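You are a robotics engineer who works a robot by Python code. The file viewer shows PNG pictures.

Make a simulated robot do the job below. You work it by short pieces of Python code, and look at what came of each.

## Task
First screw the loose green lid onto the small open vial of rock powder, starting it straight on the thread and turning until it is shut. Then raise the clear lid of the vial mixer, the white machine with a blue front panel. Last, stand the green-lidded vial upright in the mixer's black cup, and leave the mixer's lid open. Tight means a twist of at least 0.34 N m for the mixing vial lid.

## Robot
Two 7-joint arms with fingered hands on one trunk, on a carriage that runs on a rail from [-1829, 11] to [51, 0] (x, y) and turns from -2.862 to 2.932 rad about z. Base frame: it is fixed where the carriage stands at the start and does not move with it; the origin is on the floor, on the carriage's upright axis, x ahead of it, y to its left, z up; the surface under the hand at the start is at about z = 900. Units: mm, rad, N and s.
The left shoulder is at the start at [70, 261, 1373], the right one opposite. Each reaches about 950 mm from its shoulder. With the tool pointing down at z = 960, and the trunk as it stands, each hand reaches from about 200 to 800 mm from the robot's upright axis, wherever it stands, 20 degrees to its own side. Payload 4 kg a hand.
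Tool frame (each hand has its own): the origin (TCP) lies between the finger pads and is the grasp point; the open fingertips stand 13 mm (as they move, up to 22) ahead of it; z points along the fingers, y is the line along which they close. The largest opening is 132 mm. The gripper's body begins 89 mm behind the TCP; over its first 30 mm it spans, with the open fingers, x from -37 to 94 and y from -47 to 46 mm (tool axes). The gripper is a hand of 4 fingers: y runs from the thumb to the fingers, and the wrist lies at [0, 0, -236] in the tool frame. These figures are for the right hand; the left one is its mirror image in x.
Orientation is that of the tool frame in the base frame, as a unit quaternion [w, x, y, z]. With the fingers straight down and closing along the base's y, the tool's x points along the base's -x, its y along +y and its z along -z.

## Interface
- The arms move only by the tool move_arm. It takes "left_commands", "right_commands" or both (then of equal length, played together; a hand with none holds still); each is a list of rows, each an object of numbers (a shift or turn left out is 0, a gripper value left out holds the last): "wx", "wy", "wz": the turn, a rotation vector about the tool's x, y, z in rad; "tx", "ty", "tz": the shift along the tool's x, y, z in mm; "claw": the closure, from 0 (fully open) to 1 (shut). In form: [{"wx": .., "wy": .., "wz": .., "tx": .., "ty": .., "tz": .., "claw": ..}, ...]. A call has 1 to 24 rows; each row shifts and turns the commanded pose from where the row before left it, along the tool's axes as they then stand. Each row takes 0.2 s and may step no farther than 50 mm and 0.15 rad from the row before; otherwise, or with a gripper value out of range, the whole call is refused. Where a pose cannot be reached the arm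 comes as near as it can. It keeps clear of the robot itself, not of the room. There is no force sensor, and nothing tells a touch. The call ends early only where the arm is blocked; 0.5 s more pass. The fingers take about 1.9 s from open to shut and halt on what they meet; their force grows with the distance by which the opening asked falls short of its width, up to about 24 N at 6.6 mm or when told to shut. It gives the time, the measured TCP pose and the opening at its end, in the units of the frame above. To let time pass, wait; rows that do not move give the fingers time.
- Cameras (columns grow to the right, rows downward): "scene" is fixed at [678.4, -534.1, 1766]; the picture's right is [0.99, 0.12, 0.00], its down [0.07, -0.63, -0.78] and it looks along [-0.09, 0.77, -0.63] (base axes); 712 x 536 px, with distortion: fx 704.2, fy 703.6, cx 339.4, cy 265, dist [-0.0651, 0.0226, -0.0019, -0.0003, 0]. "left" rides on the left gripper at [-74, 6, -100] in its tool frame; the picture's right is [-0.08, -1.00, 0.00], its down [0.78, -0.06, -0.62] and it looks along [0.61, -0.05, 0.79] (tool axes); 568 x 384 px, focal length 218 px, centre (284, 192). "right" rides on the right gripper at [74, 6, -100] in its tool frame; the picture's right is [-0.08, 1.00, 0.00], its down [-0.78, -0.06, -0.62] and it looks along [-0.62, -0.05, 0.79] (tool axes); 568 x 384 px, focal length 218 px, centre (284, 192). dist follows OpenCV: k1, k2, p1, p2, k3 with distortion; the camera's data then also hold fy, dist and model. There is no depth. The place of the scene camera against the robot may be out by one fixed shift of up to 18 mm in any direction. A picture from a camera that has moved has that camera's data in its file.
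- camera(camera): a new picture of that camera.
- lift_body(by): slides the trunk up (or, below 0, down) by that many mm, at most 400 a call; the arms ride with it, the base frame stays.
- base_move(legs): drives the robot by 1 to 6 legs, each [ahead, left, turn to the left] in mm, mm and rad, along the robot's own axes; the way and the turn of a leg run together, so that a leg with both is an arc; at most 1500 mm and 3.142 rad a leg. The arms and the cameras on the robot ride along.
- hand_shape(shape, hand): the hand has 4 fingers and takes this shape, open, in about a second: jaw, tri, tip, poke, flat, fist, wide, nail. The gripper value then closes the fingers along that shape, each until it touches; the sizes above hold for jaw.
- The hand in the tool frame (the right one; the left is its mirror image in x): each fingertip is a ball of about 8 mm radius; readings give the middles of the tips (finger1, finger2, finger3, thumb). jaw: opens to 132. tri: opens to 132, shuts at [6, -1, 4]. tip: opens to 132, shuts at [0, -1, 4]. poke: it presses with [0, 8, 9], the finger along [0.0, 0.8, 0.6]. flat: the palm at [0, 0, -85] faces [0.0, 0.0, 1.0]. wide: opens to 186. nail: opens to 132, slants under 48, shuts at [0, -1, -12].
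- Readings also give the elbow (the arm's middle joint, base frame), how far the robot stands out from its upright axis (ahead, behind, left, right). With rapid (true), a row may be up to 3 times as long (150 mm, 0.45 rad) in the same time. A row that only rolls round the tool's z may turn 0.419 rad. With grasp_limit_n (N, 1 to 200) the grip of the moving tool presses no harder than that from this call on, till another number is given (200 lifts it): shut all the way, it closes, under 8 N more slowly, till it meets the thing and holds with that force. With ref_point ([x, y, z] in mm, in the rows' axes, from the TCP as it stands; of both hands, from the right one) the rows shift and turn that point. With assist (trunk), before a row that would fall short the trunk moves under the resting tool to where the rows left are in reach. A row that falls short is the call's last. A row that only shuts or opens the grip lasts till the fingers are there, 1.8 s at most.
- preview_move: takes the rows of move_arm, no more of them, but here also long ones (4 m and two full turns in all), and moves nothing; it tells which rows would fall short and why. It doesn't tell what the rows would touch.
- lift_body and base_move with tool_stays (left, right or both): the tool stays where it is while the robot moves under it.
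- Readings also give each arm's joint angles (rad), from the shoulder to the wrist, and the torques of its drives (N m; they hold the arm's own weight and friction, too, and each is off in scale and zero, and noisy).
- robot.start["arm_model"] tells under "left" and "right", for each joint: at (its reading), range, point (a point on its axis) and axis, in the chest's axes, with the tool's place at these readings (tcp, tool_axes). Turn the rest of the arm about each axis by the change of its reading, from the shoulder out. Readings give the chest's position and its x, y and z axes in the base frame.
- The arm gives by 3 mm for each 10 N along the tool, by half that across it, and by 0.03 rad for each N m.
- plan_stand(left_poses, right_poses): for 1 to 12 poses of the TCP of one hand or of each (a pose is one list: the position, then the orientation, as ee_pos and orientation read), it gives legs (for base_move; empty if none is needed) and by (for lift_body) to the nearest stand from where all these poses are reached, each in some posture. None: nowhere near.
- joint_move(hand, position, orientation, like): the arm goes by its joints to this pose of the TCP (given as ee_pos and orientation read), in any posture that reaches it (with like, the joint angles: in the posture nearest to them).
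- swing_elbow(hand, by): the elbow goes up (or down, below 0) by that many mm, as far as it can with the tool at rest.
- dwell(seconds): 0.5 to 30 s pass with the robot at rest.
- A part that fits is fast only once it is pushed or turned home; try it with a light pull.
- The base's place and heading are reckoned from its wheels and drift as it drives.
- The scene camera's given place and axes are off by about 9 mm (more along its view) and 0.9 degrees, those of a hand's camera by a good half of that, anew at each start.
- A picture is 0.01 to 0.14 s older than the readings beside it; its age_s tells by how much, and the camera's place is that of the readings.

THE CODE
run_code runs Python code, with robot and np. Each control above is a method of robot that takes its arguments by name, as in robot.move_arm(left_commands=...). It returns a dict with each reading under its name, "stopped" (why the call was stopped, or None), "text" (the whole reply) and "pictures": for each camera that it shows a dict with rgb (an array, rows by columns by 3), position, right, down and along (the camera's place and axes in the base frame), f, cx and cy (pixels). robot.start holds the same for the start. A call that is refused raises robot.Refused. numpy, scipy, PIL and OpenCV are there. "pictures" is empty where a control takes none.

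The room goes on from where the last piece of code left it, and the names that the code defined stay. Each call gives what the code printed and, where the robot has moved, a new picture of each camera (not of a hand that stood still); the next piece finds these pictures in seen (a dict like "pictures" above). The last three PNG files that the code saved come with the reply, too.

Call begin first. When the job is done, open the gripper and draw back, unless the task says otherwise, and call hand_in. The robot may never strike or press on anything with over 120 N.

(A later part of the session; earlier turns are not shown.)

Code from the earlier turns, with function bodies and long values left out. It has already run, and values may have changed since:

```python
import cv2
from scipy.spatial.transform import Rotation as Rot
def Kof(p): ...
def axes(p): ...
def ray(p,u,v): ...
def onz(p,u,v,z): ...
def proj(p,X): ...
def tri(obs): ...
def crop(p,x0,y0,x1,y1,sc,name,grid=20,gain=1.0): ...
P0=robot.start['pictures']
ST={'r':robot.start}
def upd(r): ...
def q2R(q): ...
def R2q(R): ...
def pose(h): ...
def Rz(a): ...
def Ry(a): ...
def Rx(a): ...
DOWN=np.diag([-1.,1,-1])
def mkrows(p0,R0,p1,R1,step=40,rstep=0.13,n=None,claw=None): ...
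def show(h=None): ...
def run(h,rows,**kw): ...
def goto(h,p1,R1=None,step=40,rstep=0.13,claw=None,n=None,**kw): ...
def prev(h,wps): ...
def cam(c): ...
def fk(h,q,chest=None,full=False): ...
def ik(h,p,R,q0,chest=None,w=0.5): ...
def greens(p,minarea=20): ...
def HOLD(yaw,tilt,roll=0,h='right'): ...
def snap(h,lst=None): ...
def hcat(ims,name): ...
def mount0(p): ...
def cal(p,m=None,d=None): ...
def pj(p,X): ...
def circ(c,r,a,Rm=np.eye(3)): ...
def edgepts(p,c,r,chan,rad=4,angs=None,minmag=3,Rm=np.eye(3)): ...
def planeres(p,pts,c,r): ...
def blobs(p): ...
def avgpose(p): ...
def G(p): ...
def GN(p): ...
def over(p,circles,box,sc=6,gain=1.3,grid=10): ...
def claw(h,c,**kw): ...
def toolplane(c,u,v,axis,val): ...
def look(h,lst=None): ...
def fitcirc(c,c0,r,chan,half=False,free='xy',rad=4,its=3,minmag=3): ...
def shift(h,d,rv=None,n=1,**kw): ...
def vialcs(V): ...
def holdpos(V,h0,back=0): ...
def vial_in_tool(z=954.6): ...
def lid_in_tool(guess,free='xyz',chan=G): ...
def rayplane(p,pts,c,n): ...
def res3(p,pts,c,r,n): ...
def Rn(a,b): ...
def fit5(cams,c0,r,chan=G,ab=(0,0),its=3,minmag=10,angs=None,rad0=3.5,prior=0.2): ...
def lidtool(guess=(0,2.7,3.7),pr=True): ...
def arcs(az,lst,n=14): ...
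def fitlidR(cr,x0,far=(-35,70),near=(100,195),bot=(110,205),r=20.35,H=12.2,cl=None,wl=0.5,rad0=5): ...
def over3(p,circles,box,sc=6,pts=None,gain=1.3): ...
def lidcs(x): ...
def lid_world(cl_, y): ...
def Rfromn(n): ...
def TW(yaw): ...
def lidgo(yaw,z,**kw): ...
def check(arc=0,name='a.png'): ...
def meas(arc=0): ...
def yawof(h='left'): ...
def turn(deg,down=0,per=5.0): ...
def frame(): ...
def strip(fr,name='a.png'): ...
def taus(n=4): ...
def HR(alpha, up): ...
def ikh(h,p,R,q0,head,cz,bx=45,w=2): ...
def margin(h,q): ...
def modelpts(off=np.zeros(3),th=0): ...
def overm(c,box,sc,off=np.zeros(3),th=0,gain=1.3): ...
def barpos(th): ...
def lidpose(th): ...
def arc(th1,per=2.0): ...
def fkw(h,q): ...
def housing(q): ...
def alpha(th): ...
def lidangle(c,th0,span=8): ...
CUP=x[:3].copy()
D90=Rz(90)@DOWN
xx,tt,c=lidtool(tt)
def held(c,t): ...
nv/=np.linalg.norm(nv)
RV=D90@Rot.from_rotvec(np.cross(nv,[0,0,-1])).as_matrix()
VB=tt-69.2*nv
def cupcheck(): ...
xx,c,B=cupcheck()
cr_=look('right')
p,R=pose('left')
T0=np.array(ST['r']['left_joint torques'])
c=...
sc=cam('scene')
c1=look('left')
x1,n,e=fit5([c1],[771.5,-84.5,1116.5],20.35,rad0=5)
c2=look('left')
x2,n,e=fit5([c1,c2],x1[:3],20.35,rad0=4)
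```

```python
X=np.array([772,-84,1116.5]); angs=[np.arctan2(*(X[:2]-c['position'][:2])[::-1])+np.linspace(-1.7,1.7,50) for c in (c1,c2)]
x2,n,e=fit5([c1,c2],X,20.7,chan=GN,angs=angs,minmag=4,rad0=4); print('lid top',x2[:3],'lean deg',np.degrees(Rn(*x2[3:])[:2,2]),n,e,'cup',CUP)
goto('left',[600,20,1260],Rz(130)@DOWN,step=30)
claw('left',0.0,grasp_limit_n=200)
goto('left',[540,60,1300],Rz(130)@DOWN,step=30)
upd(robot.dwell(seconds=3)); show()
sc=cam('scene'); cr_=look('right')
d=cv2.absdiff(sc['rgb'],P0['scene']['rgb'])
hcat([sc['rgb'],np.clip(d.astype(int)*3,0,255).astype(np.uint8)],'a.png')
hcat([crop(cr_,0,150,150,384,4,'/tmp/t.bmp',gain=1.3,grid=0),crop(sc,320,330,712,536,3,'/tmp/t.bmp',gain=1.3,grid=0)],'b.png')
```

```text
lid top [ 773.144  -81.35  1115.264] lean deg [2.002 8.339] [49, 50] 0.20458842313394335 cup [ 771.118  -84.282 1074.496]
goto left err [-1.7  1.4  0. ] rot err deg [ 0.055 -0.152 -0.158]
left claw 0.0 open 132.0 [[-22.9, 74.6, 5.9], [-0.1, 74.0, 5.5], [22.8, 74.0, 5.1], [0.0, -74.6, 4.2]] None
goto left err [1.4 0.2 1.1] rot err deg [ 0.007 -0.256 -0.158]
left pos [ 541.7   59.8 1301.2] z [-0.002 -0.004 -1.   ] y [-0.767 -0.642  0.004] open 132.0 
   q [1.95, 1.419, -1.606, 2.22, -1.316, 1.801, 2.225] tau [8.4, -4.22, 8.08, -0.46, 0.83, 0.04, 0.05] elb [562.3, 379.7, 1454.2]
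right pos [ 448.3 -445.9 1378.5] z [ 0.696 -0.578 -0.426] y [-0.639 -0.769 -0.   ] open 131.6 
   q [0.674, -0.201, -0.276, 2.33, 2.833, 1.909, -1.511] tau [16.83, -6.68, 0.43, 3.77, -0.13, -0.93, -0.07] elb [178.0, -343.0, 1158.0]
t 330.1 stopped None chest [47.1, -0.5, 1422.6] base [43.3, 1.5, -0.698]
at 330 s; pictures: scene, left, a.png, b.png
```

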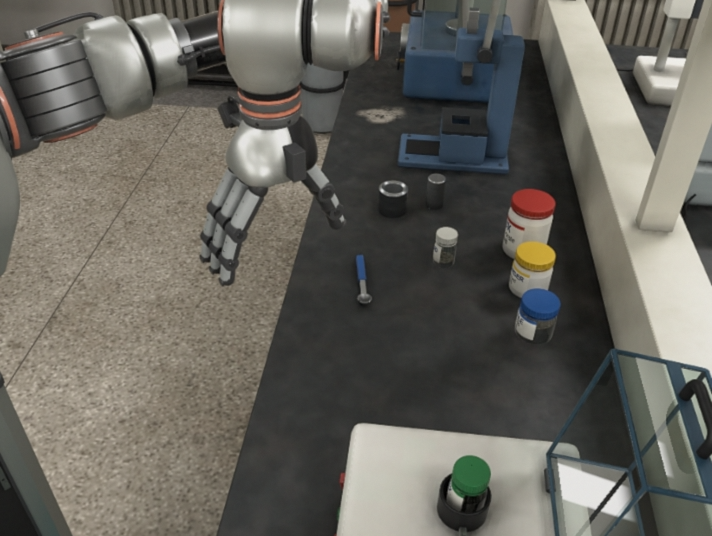

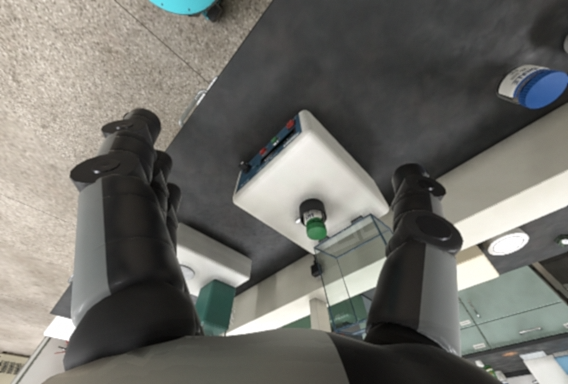

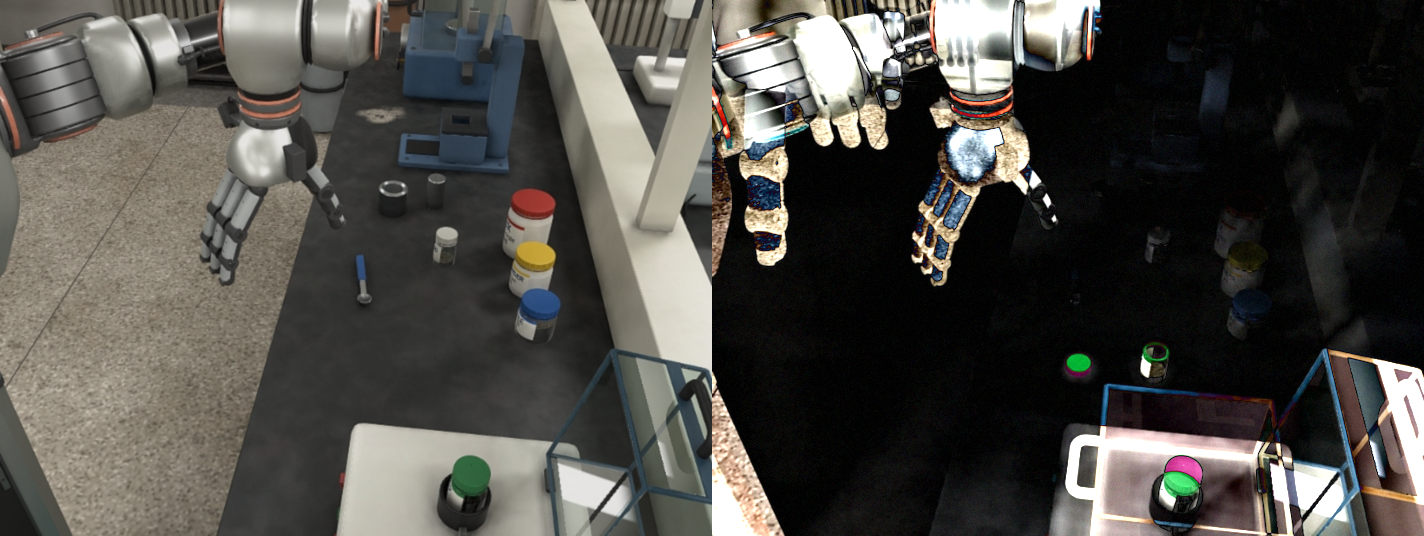

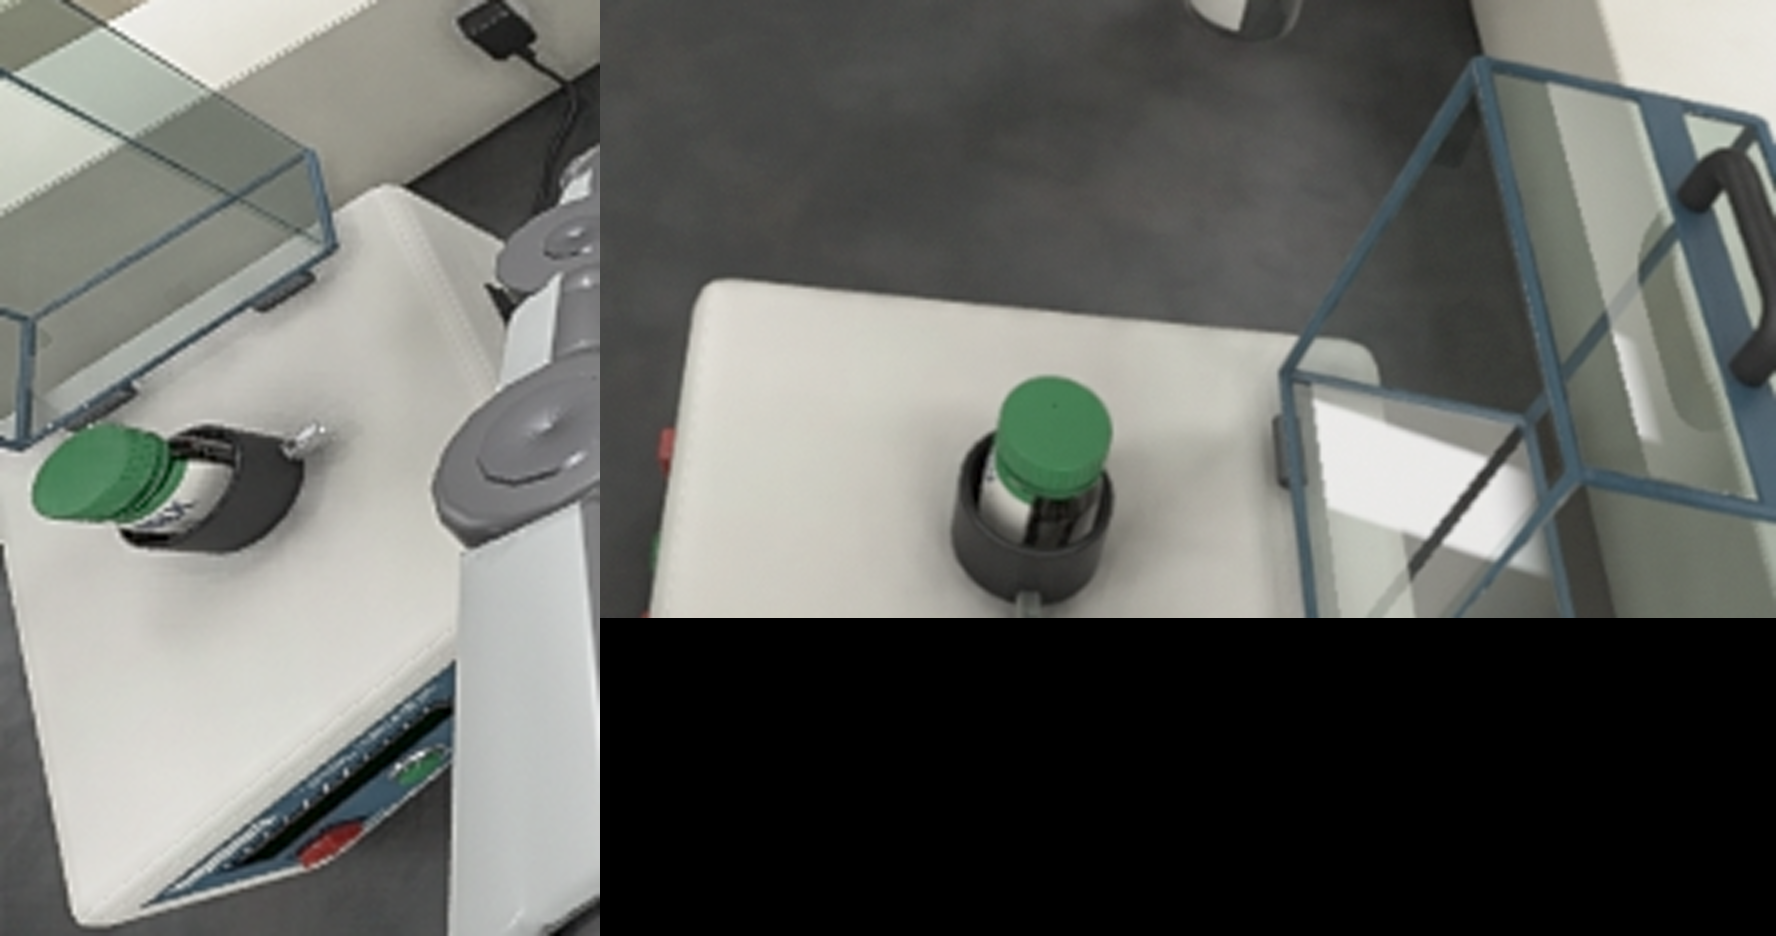

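```python
x3,n,e=fit5([c1,c2],X,20.7,chan=GN,angs=angs,minmag=4,rad0=4,prior=1e-4); print('lid top (level fit)',x3[:3],n,e)
T=x3[:3]
def cs(T): return [(T,20.7,(255,255,0)),(T-[0,0,16],20.5,(255,0,255)),([T[0],T[1],1076],20.2,(0,255,255)),(CUP,28.6,(255,0,0))]
c3=look('left')
hcat([over(c,cs(T),(int(u[0])-w,int(u[1])-w,int(u[0])+w,int(u[1])+w),sc=300/w,gain=1.5) for c,w in ((c1,50),(c2,40),(cr_,35)) for u in [proj(c,T-[0,0,25])[0]]],'b.png')
```

```text
lid top (level fit) [ 772.955  -82.91  1114.939] [50, 50] 0.24979818620633415
at 330 s; pictures: b.png
```

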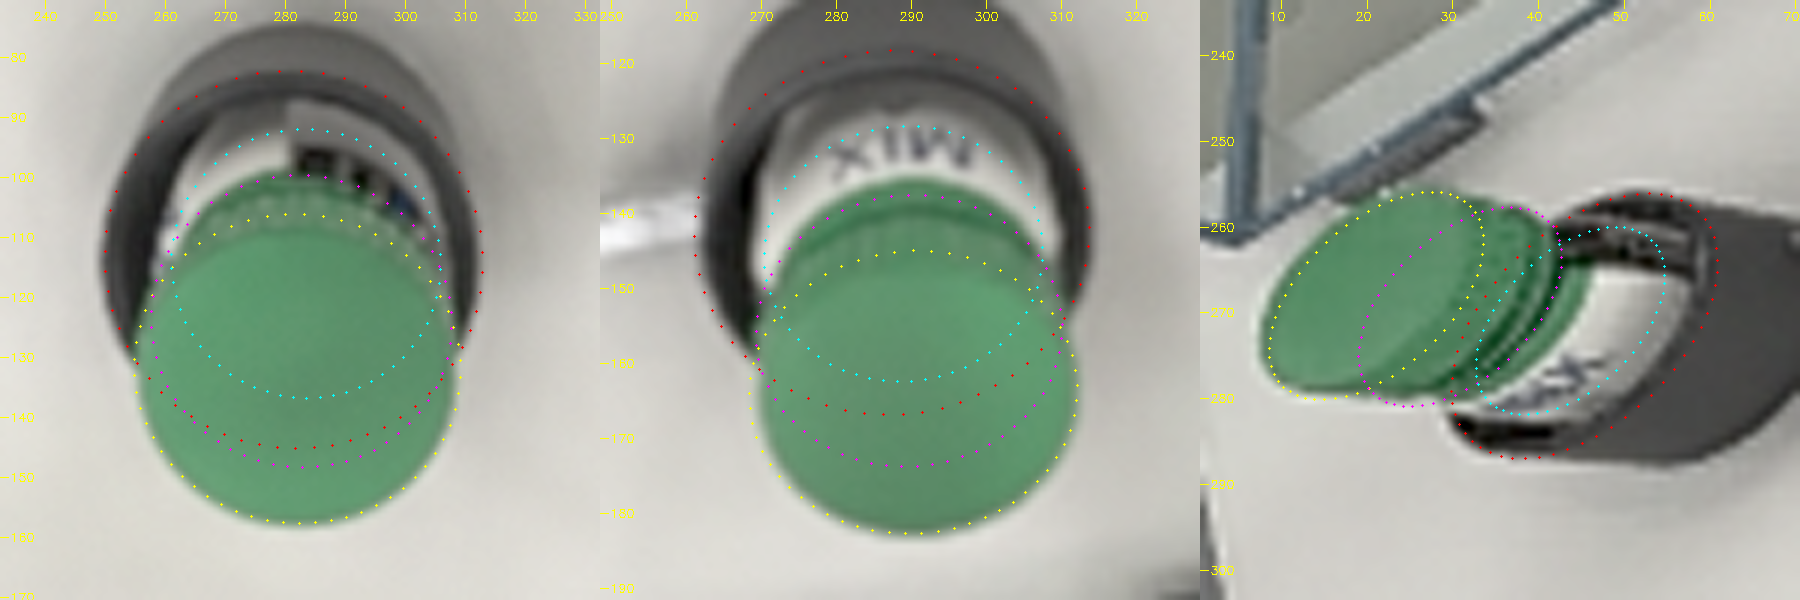

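Request:
hand_in()

```text
Handed in.
```

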